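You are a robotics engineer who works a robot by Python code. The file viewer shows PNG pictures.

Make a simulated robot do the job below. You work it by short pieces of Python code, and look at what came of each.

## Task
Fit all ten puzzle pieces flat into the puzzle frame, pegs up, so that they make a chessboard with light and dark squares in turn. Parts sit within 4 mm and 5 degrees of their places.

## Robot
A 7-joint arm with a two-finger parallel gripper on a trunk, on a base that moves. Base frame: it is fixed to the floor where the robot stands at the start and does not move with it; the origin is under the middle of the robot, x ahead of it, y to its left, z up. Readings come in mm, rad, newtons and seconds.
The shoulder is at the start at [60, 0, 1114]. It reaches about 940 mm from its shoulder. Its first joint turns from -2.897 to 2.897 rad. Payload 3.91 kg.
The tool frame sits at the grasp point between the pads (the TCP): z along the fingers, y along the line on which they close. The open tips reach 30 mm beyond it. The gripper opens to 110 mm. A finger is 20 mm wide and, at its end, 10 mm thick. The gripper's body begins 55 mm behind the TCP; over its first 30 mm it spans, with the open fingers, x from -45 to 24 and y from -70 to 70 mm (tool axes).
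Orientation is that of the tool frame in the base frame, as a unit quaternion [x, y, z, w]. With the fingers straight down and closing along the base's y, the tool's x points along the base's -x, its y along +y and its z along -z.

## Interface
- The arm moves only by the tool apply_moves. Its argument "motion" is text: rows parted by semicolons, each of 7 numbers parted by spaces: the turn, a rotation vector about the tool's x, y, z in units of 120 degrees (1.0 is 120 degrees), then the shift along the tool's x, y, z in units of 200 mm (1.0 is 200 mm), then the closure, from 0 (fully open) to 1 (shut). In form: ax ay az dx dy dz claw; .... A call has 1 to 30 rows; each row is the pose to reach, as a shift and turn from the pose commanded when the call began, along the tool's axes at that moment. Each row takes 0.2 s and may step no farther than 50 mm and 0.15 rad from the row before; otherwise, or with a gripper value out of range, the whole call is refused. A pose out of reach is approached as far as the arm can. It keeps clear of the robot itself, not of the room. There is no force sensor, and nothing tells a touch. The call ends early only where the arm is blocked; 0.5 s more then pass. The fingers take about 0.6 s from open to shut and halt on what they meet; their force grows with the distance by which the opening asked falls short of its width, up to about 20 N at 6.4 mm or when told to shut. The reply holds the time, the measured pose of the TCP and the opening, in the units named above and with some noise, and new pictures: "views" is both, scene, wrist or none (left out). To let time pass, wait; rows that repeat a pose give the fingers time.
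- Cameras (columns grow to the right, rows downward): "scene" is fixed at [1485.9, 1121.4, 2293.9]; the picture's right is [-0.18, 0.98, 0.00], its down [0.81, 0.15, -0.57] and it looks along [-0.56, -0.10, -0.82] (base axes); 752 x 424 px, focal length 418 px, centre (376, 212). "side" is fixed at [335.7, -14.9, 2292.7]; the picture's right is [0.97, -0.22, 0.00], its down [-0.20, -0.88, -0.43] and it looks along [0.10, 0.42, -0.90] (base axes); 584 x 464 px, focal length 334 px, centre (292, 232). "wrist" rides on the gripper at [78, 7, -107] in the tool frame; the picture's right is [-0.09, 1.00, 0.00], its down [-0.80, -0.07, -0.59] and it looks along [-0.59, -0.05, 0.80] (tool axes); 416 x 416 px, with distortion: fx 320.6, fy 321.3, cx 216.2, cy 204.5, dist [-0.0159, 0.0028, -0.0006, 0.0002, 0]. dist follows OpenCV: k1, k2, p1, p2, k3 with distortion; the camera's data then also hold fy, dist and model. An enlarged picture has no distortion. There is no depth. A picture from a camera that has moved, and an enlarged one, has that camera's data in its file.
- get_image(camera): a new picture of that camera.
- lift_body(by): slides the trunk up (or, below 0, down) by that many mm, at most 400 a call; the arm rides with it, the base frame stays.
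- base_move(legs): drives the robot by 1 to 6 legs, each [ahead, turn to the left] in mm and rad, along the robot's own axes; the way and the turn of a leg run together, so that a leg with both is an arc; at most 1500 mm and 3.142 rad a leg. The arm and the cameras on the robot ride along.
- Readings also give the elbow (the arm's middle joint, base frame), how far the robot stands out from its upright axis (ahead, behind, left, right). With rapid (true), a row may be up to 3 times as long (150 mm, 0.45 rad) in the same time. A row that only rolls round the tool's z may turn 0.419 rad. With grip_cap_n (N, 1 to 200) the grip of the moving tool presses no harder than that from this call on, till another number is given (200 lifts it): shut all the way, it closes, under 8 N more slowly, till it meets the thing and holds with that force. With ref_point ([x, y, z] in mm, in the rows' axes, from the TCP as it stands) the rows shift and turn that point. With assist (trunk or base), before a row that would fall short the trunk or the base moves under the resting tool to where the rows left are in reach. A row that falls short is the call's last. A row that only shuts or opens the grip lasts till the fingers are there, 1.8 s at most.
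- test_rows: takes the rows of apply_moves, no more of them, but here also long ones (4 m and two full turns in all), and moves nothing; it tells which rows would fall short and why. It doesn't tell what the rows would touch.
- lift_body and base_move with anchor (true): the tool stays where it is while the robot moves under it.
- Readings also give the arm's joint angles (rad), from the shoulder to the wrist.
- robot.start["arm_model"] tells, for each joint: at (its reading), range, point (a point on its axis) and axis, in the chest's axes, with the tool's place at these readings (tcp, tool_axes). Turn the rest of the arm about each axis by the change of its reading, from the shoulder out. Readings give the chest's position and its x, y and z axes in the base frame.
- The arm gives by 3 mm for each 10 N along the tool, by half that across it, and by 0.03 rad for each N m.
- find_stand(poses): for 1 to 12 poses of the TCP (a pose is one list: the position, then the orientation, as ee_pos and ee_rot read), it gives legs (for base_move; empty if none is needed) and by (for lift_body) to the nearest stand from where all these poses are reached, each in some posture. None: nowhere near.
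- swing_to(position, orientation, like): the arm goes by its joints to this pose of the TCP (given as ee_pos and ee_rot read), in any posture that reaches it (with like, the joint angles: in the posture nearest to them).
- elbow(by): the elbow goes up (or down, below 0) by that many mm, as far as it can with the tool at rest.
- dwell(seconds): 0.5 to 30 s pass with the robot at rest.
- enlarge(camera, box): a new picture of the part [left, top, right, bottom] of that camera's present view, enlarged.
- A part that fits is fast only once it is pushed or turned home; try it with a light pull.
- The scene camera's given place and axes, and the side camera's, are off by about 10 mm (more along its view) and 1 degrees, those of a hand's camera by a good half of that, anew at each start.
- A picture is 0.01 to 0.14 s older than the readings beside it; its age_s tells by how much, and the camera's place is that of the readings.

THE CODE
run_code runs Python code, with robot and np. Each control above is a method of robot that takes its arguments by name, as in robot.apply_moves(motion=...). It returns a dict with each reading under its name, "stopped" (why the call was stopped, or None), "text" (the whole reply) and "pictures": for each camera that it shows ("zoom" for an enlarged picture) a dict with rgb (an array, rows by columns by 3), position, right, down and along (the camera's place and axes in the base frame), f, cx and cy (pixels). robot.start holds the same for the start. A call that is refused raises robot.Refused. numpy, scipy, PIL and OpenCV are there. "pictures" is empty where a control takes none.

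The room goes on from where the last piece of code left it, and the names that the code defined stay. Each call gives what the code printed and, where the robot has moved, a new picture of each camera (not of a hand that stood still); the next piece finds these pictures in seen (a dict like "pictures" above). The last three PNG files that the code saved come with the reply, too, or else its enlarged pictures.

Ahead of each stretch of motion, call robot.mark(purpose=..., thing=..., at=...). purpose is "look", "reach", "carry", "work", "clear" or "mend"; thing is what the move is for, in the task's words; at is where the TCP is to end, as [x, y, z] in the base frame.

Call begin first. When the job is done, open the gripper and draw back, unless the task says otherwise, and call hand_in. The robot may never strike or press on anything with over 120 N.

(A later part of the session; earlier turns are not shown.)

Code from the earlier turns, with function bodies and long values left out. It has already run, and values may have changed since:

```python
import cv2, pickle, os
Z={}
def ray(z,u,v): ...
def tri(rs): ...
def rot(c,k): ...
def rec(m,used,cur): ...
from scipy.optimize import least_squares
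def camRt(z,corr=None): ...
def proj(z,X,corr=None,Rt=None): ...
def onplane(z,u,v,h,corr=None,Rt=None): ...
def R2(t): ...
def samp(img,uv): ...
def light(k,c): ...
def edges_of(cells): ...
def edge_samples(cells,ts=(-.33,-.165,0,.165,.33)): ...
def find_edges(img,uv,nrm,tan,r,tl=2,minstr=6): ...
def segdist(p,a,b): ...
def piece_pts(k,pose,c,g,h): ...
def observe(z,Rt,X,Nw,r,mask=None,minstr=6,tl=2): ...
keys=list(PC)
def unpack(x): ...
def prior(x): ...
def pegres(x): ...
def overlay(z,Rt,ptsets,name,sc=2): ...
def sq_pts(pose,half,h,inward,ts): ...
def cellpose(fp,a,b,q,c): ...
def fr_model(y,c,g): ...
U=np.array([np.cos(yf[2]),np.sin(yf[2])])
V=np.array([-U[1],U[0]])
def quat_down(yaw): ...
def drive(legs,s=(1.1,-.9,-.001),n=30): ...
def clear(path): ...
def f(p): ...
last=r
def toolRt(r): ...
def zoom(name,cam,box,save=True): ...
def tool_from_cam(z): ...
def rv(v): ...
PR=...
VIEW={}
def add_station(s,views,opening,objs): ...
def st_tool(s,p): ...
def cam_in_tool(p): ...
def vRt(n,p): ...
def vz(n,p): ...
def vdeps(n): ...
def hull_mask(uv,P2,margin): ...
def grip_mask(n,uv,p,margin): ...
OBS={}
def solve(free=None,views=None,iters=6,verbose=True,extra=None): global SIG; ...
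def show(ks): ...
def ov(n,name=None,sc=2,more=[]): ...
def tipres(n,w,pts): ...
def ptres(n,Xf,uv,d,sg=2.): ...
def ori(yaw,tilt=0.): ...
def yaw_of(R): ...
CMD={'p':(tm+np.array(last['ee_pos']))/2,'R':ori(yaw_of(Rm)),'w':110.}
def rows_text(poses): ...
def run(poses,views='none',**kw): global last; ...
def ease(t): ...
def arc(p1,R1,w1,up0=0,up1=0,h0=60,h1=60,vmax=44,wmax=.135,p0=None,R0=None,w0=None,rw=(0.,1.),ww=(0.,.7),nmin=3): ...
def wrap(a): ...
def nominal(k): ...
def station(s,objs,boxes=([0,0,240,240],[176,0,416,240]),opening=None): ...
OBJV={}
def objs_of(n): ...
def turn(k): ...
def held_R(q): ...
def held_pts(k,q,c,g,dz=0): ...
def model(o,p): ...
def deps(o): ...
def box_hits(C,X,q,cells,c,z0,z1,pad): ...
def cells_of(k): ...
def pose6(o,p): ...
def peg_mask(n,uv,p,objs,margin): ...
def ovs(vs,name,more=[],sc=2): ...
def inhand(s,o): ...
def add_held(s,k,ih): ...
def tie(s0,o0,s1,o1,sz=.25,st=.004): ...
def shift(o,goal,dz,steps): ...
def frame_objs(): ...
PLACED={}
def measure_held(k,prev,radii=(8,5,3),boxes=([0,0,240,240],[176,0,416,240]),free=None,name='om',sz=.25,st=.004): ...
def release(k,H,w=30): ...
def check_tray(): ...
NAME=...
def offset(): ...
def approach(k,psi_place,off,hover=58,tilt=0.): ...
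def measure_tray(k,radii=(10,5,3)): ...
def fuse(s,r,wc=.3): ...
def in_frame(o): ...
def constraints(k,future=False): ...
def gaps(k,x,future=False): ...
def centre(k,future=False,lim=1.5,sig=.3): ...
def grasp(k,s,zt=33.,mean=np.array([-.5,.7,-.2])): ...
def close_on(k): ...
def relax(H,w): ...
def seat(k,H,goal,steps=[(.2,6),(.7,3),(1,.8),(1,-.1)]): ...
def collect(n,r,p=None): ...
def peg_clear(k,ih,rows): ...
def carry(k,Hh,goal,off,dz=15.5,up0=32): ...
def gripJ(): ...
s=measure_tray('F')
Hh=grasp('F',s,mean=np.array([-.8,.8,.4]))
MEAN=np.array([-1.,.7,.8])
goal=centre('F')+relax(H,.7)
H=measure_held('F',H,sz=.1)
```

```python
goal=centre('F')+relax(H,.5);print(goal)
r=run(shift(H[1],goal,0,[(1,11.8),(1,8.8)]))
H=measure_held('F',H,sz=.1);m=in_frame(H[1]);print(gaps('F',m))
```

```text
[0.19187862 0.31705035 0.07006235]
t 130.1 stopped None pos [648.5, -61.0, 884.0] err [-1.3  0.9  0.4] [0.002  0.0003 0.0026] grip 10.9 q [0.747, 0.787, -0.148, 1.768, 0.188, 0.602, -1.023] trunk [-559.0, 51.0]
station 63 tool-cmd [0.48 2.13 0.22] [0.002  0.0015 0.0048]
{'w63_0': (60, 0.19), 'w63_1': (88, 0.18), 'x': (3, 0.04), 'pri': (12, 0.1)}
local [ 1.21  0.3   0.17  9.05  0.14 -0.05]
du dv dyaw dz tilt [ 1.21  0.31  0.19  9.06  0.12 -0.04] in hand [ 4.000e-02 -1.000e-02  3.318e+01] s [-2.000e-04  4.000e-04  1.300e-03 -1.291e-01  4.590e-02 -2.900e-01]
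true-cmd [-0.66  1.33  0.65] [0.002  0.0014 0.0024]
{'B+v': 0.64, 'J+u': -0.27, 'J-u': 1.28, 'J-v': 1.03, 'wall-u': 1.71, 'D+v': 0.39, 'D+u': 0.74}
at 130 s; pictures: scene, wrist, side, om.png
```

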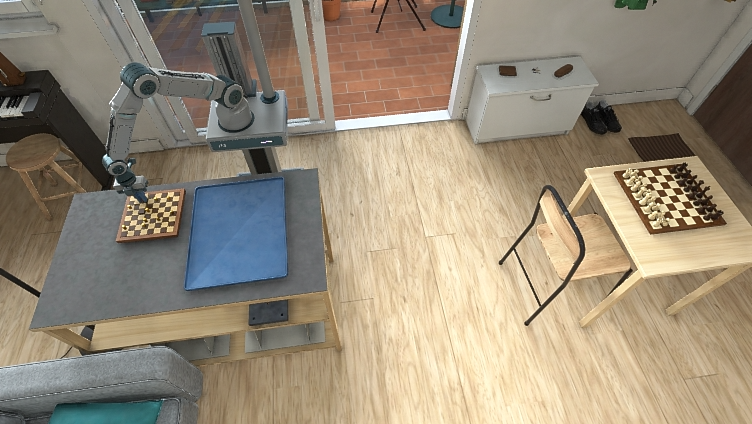

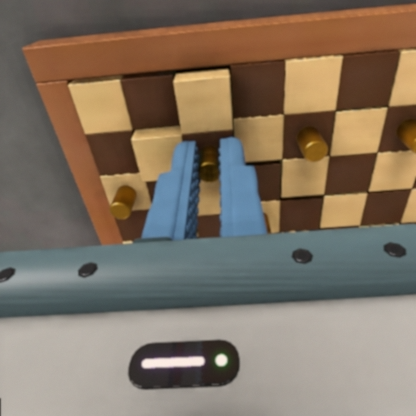

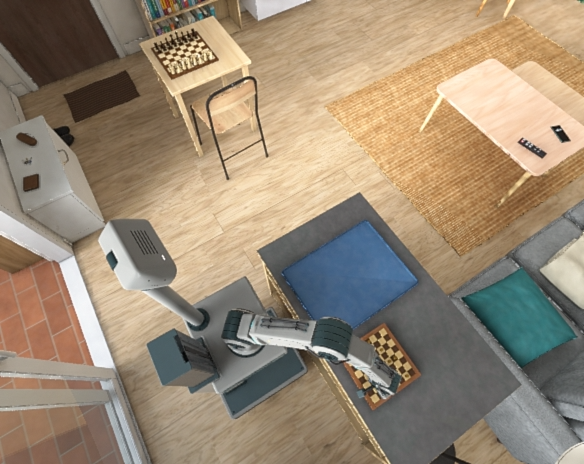

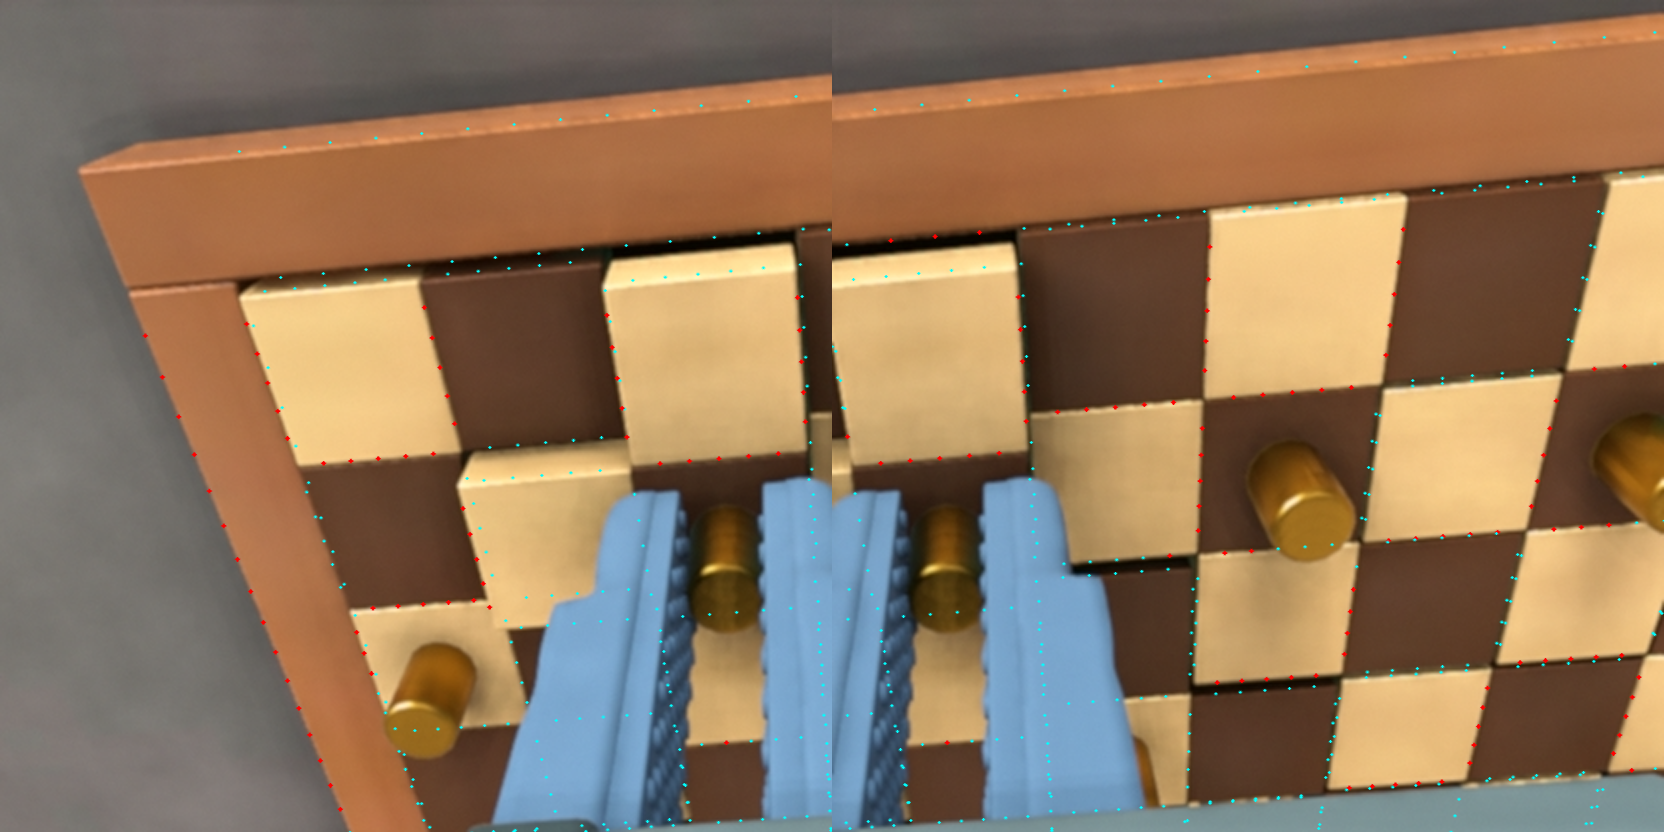

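```python
H=seat('F',H,np.array([.6,.1,0.05])+relax(H,.4),[(.6,6),(1,2.8),(1,.8),(1,-.1)])
```

```text
t 131.0 stopped None pos [649.0, -62.0, 875.3] err [-0.5  0.   0.9] [0.002  0.0003 0.0045] grip 10.9 q [0.752, 0.805, -0.145, 1.766, 0.19, 0.586, -1.026] trunk [-559.0, 51.0]
station 64 tool-cmd [-0.5  -0.16  0.17] [0.0017 0.0004 0.0056]
{'w64_0': (59, 0.16), 'w64_1': (76, 0.22), 'x': (3, 0.06), 'pri': (12, 0.31)}
local [ 0.39 -0.34  0.15  0.98  0.11 -0.07]
du dv dyaw dz tilt [ 0.39 -0.34  0.17  0.99  0.09 -0.06] in hand [ 0.06  0.04 33.15] s [-4.0000e-04  4.0000e-04  9.0000e-04  1.6200e-01  6.5770e-01 -1.0018e+00]
true-cmd [-0.83  0.55  1.66] [0.0021 0.0008 0.0041]
{'B+v': 1.28, 'J+u': 0.59, 'J-u': 0.43, 'J-v': 0.38, 'wall-u': 0.89, 'D+v': 1.06, 'D+u': 1.57}
at 131 s; pictures: scene, wrist, side, om.png
```

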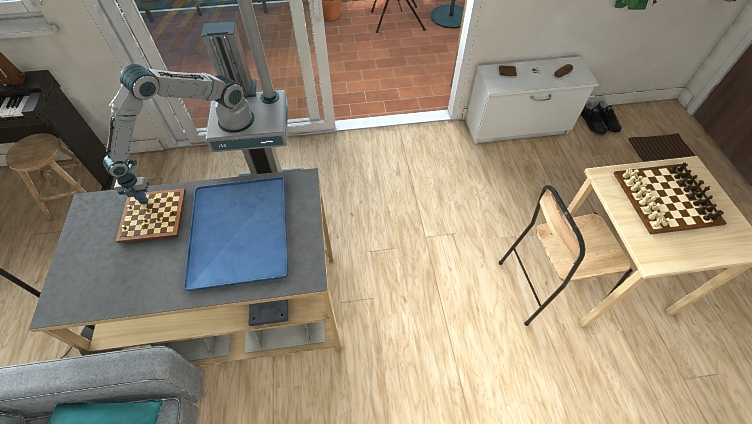

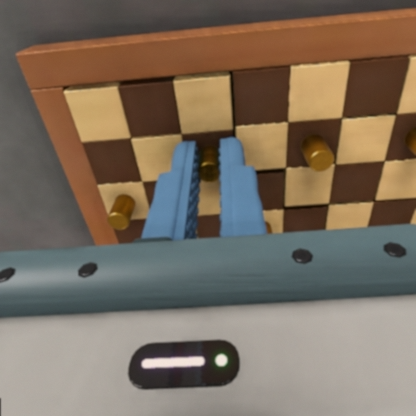

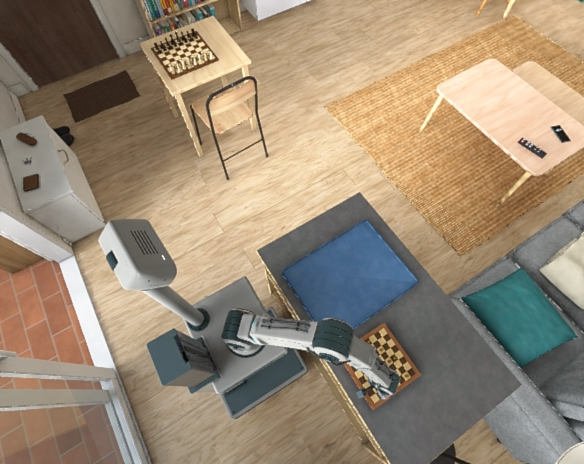

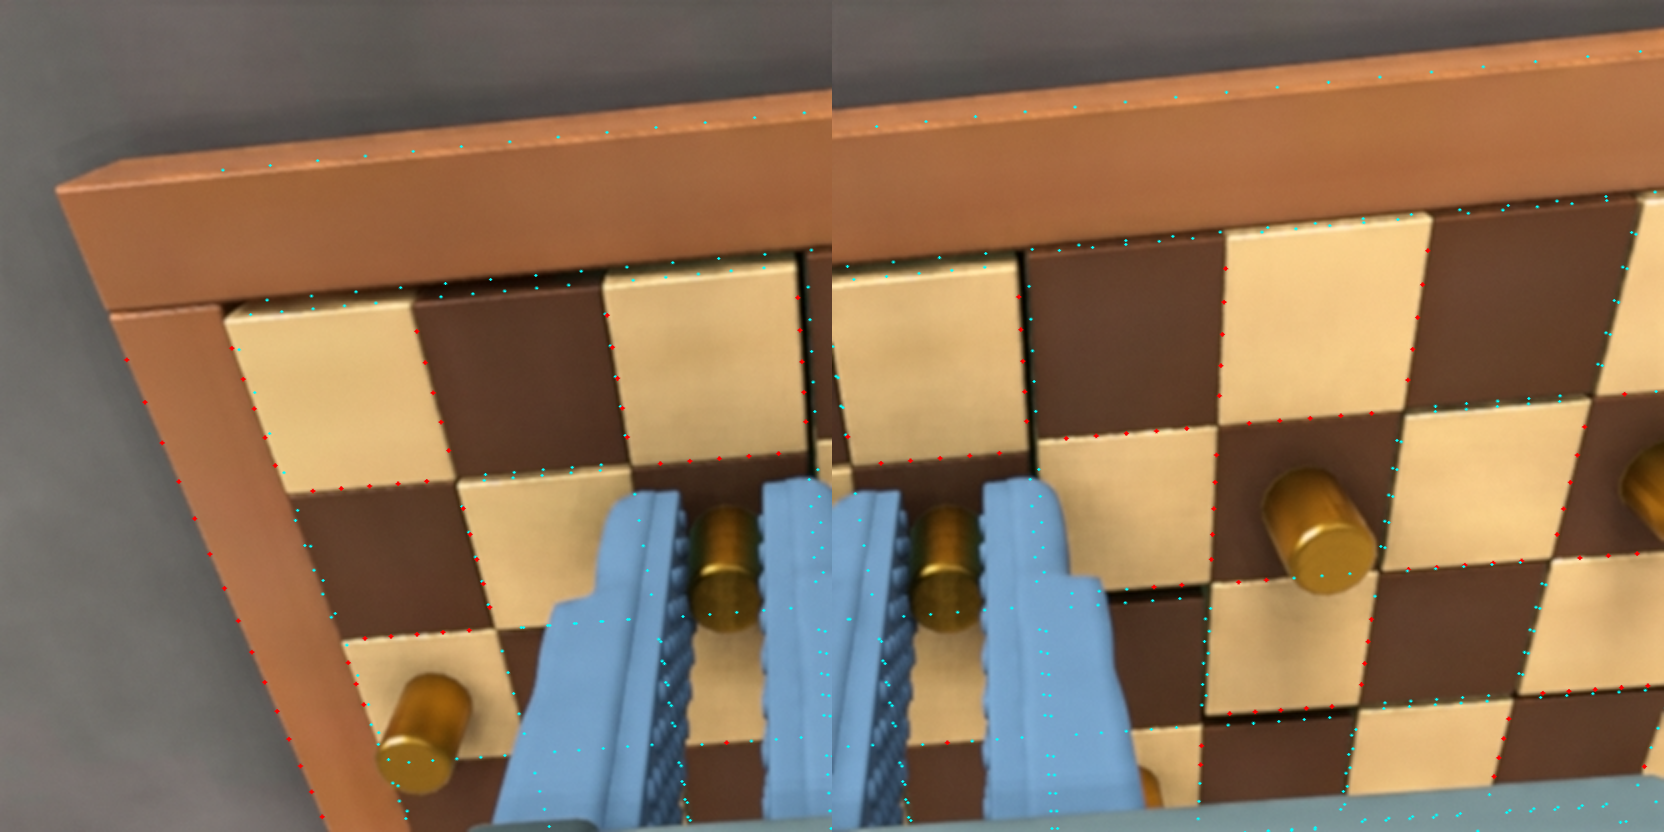

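```python
run([(CMD['p']+[0,0,-.9],CMD['R'],0)])
endp=np.r_[615*U+(-60)*V,1060]
robot.mark(purpose="clear",thing=NAME['F'],at=[*map(float,endp)])
s=release('F',H);os.replace('om.png','orel.png')
rows=arc(endp,CMD['R'],110,up0=30,h0=60,h1=-30,ww=(.15,.9));tr=robot.test_rows(motion=rows_text(rows))['text'];print(len(rows),tr)
if tr.startswith('every'): run(rows)
zoom('fin_sc','scene',[95,182,215,250]);zoom('fin_sd','side',[325,318,437,412])
```

```text
t 131.3 stopped None pos [649.1, -62.0, 875.2] err [-0.4  0.   1.7] [0.002  0.0003 0.0045] grip 10.9 q [0.752, 0.805, -0.145, 1.765, 0.19, 0.586, -1.026] trunk [-559.0, 51.0]
t 131.9 stopped None pos [649.4, -62.0, 874.2] err [-0.1  0.   0.7] [ 0.0036  0.0026 -0.0057] grip 29.6 q [0.752, 0.808, -0.145, 1.765, 0.194, 0.585, -1.019] trunk [-559.0, 51.0]
station 65 tool-cmd [-0.41 -0.14  1.09] [ 0.0019  0.0013 -0.0052]
{'w65_0': (63, 0.17), 'w65_1': (77, 0.2), 'pri': (6, 0.53)}
solve s 5.3
I [ 0.44 -0.56 -0.02  0.  ]
H [ 0.32 -0.79  0.18  0.  ]
E [ 0.04 -0.13 -0.15  0.  ]
G [ 0.07  0.4  -0.    0.  ]
C [-0.28  0.59 -0.    0.  ]
B [-0.59  0.47 -0.05  0.  ]
A [ 1.08  0.36 -0.02  0.  ]
D [1.36 0.35 0.17 0.  ]
J [ 0.61 -0.18  0.11  0.  ]
F [ 0.44 -0.34  0.    0.  ]
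true-cmd [-0.67  0.46  0.4 ] [ 0.0028  0.0024 -0.005 ]
11 every row is in reach
t 134.5 stopped None pos [600.3, 135.3, 1061.9] err [-2.8  0.7  1.9] [-0.0013 -0.0043  0.0005] grip 110.0 q [0.304, 0.232, -0.216, 2.093, 0.066, 0.82, -0.571] trunk [-559.0, 51.0]
at 135 s; pictures: scene, wrist, side, orel.png, fin_sc.png, fin_sd.png
```

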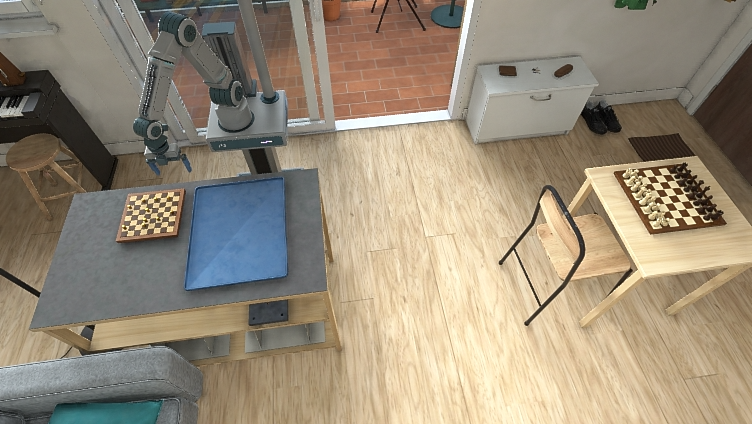

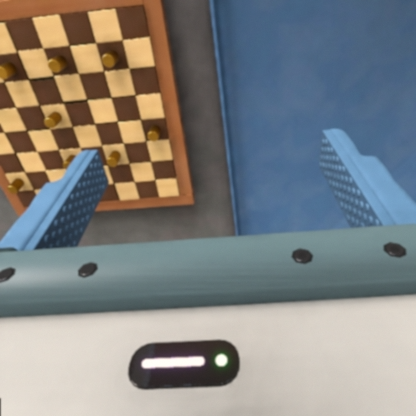

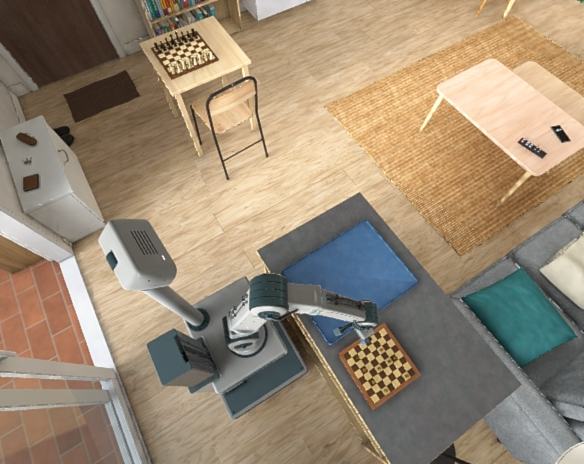

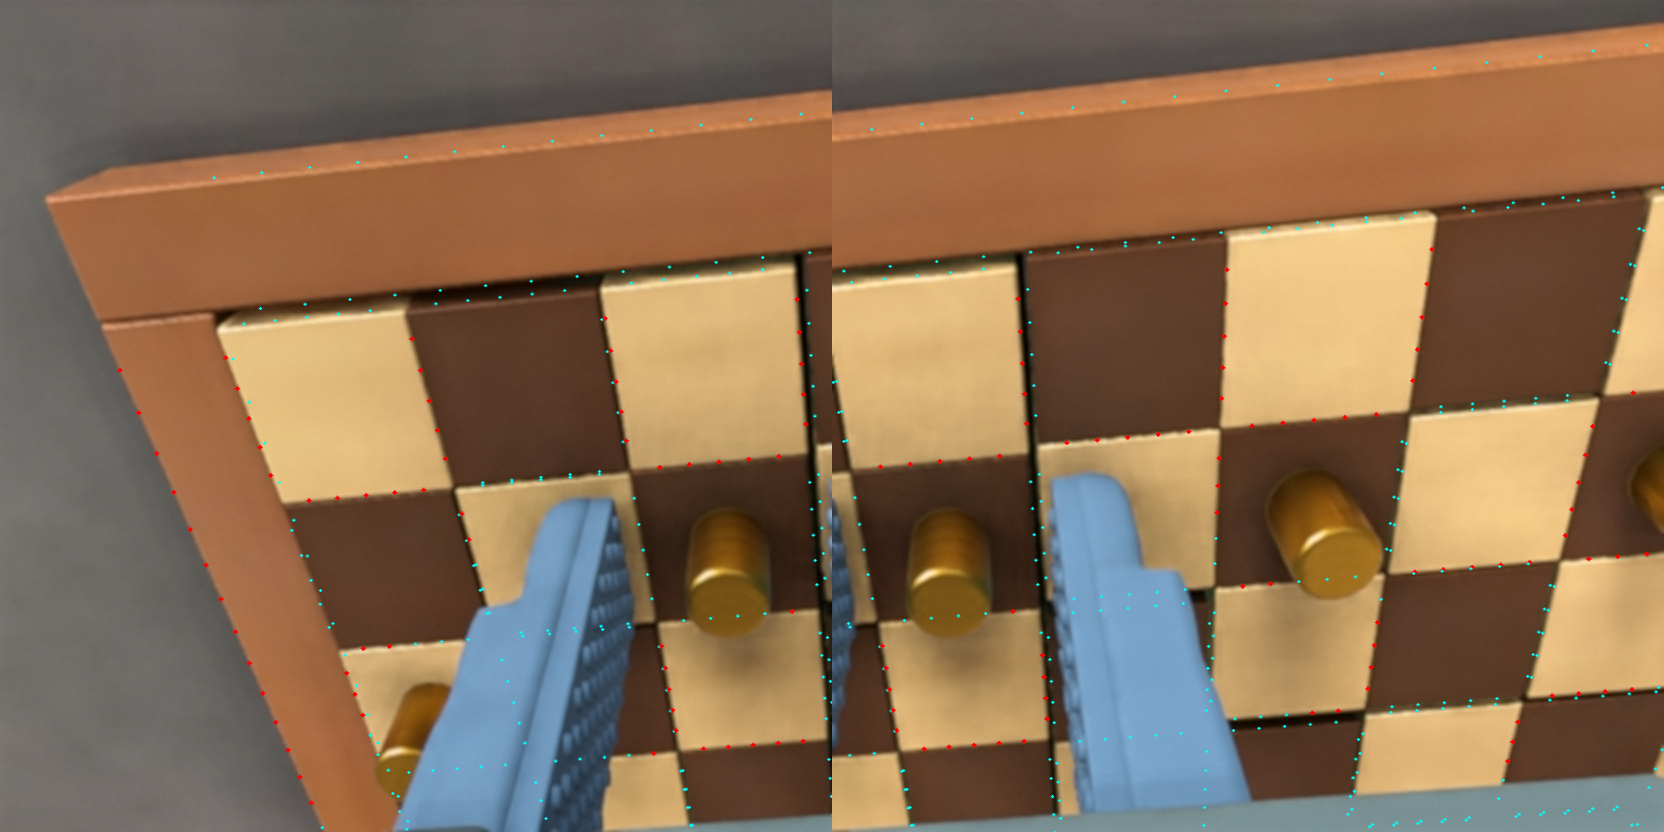

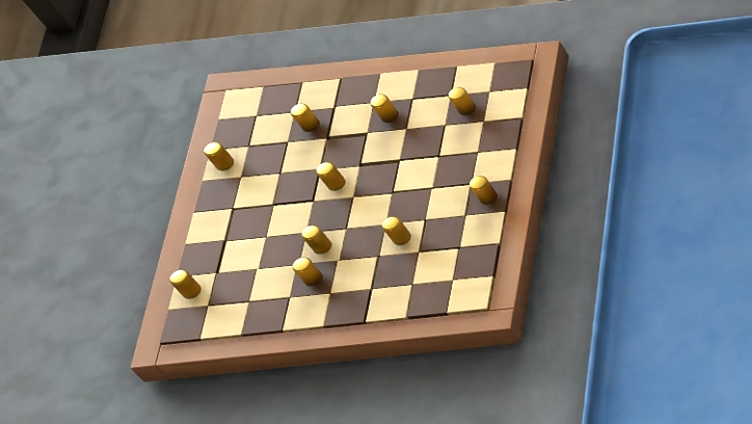

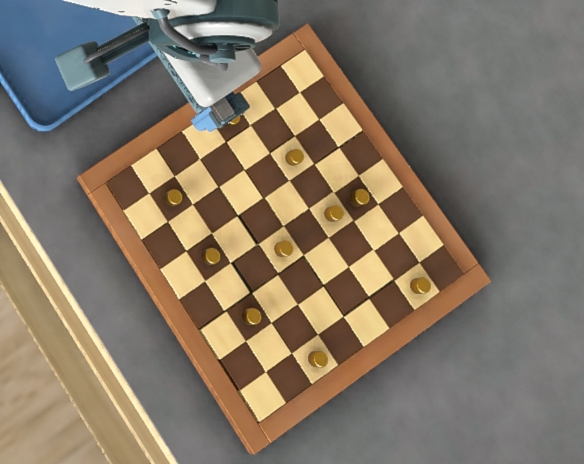

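```python
VIEW['fin_sc']='sc';VIEW['fin_sd']='sd';fv=['fin_sc','fin_sd']
for n in fv: OBJV[n]=list(PLACED.values());collect(n,2.5)
for k in keys:
    o='p'+k;q0=pose6(o,PR)
    def res(q):
        r=[(q[4:])/.05]
        for n in fv:
            for oo,idx,e,nr in OBS[n]:
                if oo==o: r.append(np.sum((proj(Z[n],held_pts(k,q,PR['c'][0],PR['g'][0])[0][idx],Rt=vRt(n,PR))-e)*nr,1)/.5)
        return np.concatenate(r)
    s_=least_squares(res,q0,loss='soft_l1',x_scale='jac');PR['h'+k+'fin']=s_.x
    print(k,len(s_.fun),'du dv dyaw dz tilt',in_frame('h'+k+'fin').round(1))
print('frame picture change',np.abs(Z['fin_sc']['rgb'][340:400,120:540].astype(float)-Z['sc_f']['rgb'][340:400,120:540]).mean())
```

```text
A 76 du dv dyaw dz tilt [ 1.3  0.5  0.1  0.5  0.2 -1.2]
B 95 du dv dyaw dz tilt [-0.5  0.6 -0.   0.3  0.4 -0.1]
C 109 du dv dyaw dz tilt [-0.2  0.7  0.1  0.1 -0.1 -0. ]
D 61 du dv dyaw dz tilt [ 1.5  0.4  0.2  0.2  0.8 -0.9]
E 88 du dv dyaw dz tilt [ 0.7  0.   0.   0.1 -0.1 -0. ]
F 74 du dv dyaw dz tilt [ 0.7 -0.2  0.2  0.1  0.4 -0.4]
G 88 du dv dyaw dz tilt [ 0.2  0.6  0.   0.1 -0.1  0. ]
H 86 du dv dyaw dz tilt [ 0.7 -0.7  0.1  0.1  0.2 -0.4]
I 78 du dv dyaw dz tilt [ 0.7 -0.5 -0.1  0.2 -0.1 -0.1]
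J 95 du dv dyaw dz tilt [ 1.  -0.1 -0.1  0.2 -0.1 -0.1]
frame picture change 2.852116402116402
at 135 s; pictures: none, as the robot has not moved
```

Request:
hand_in()

```text
Handed in.
```

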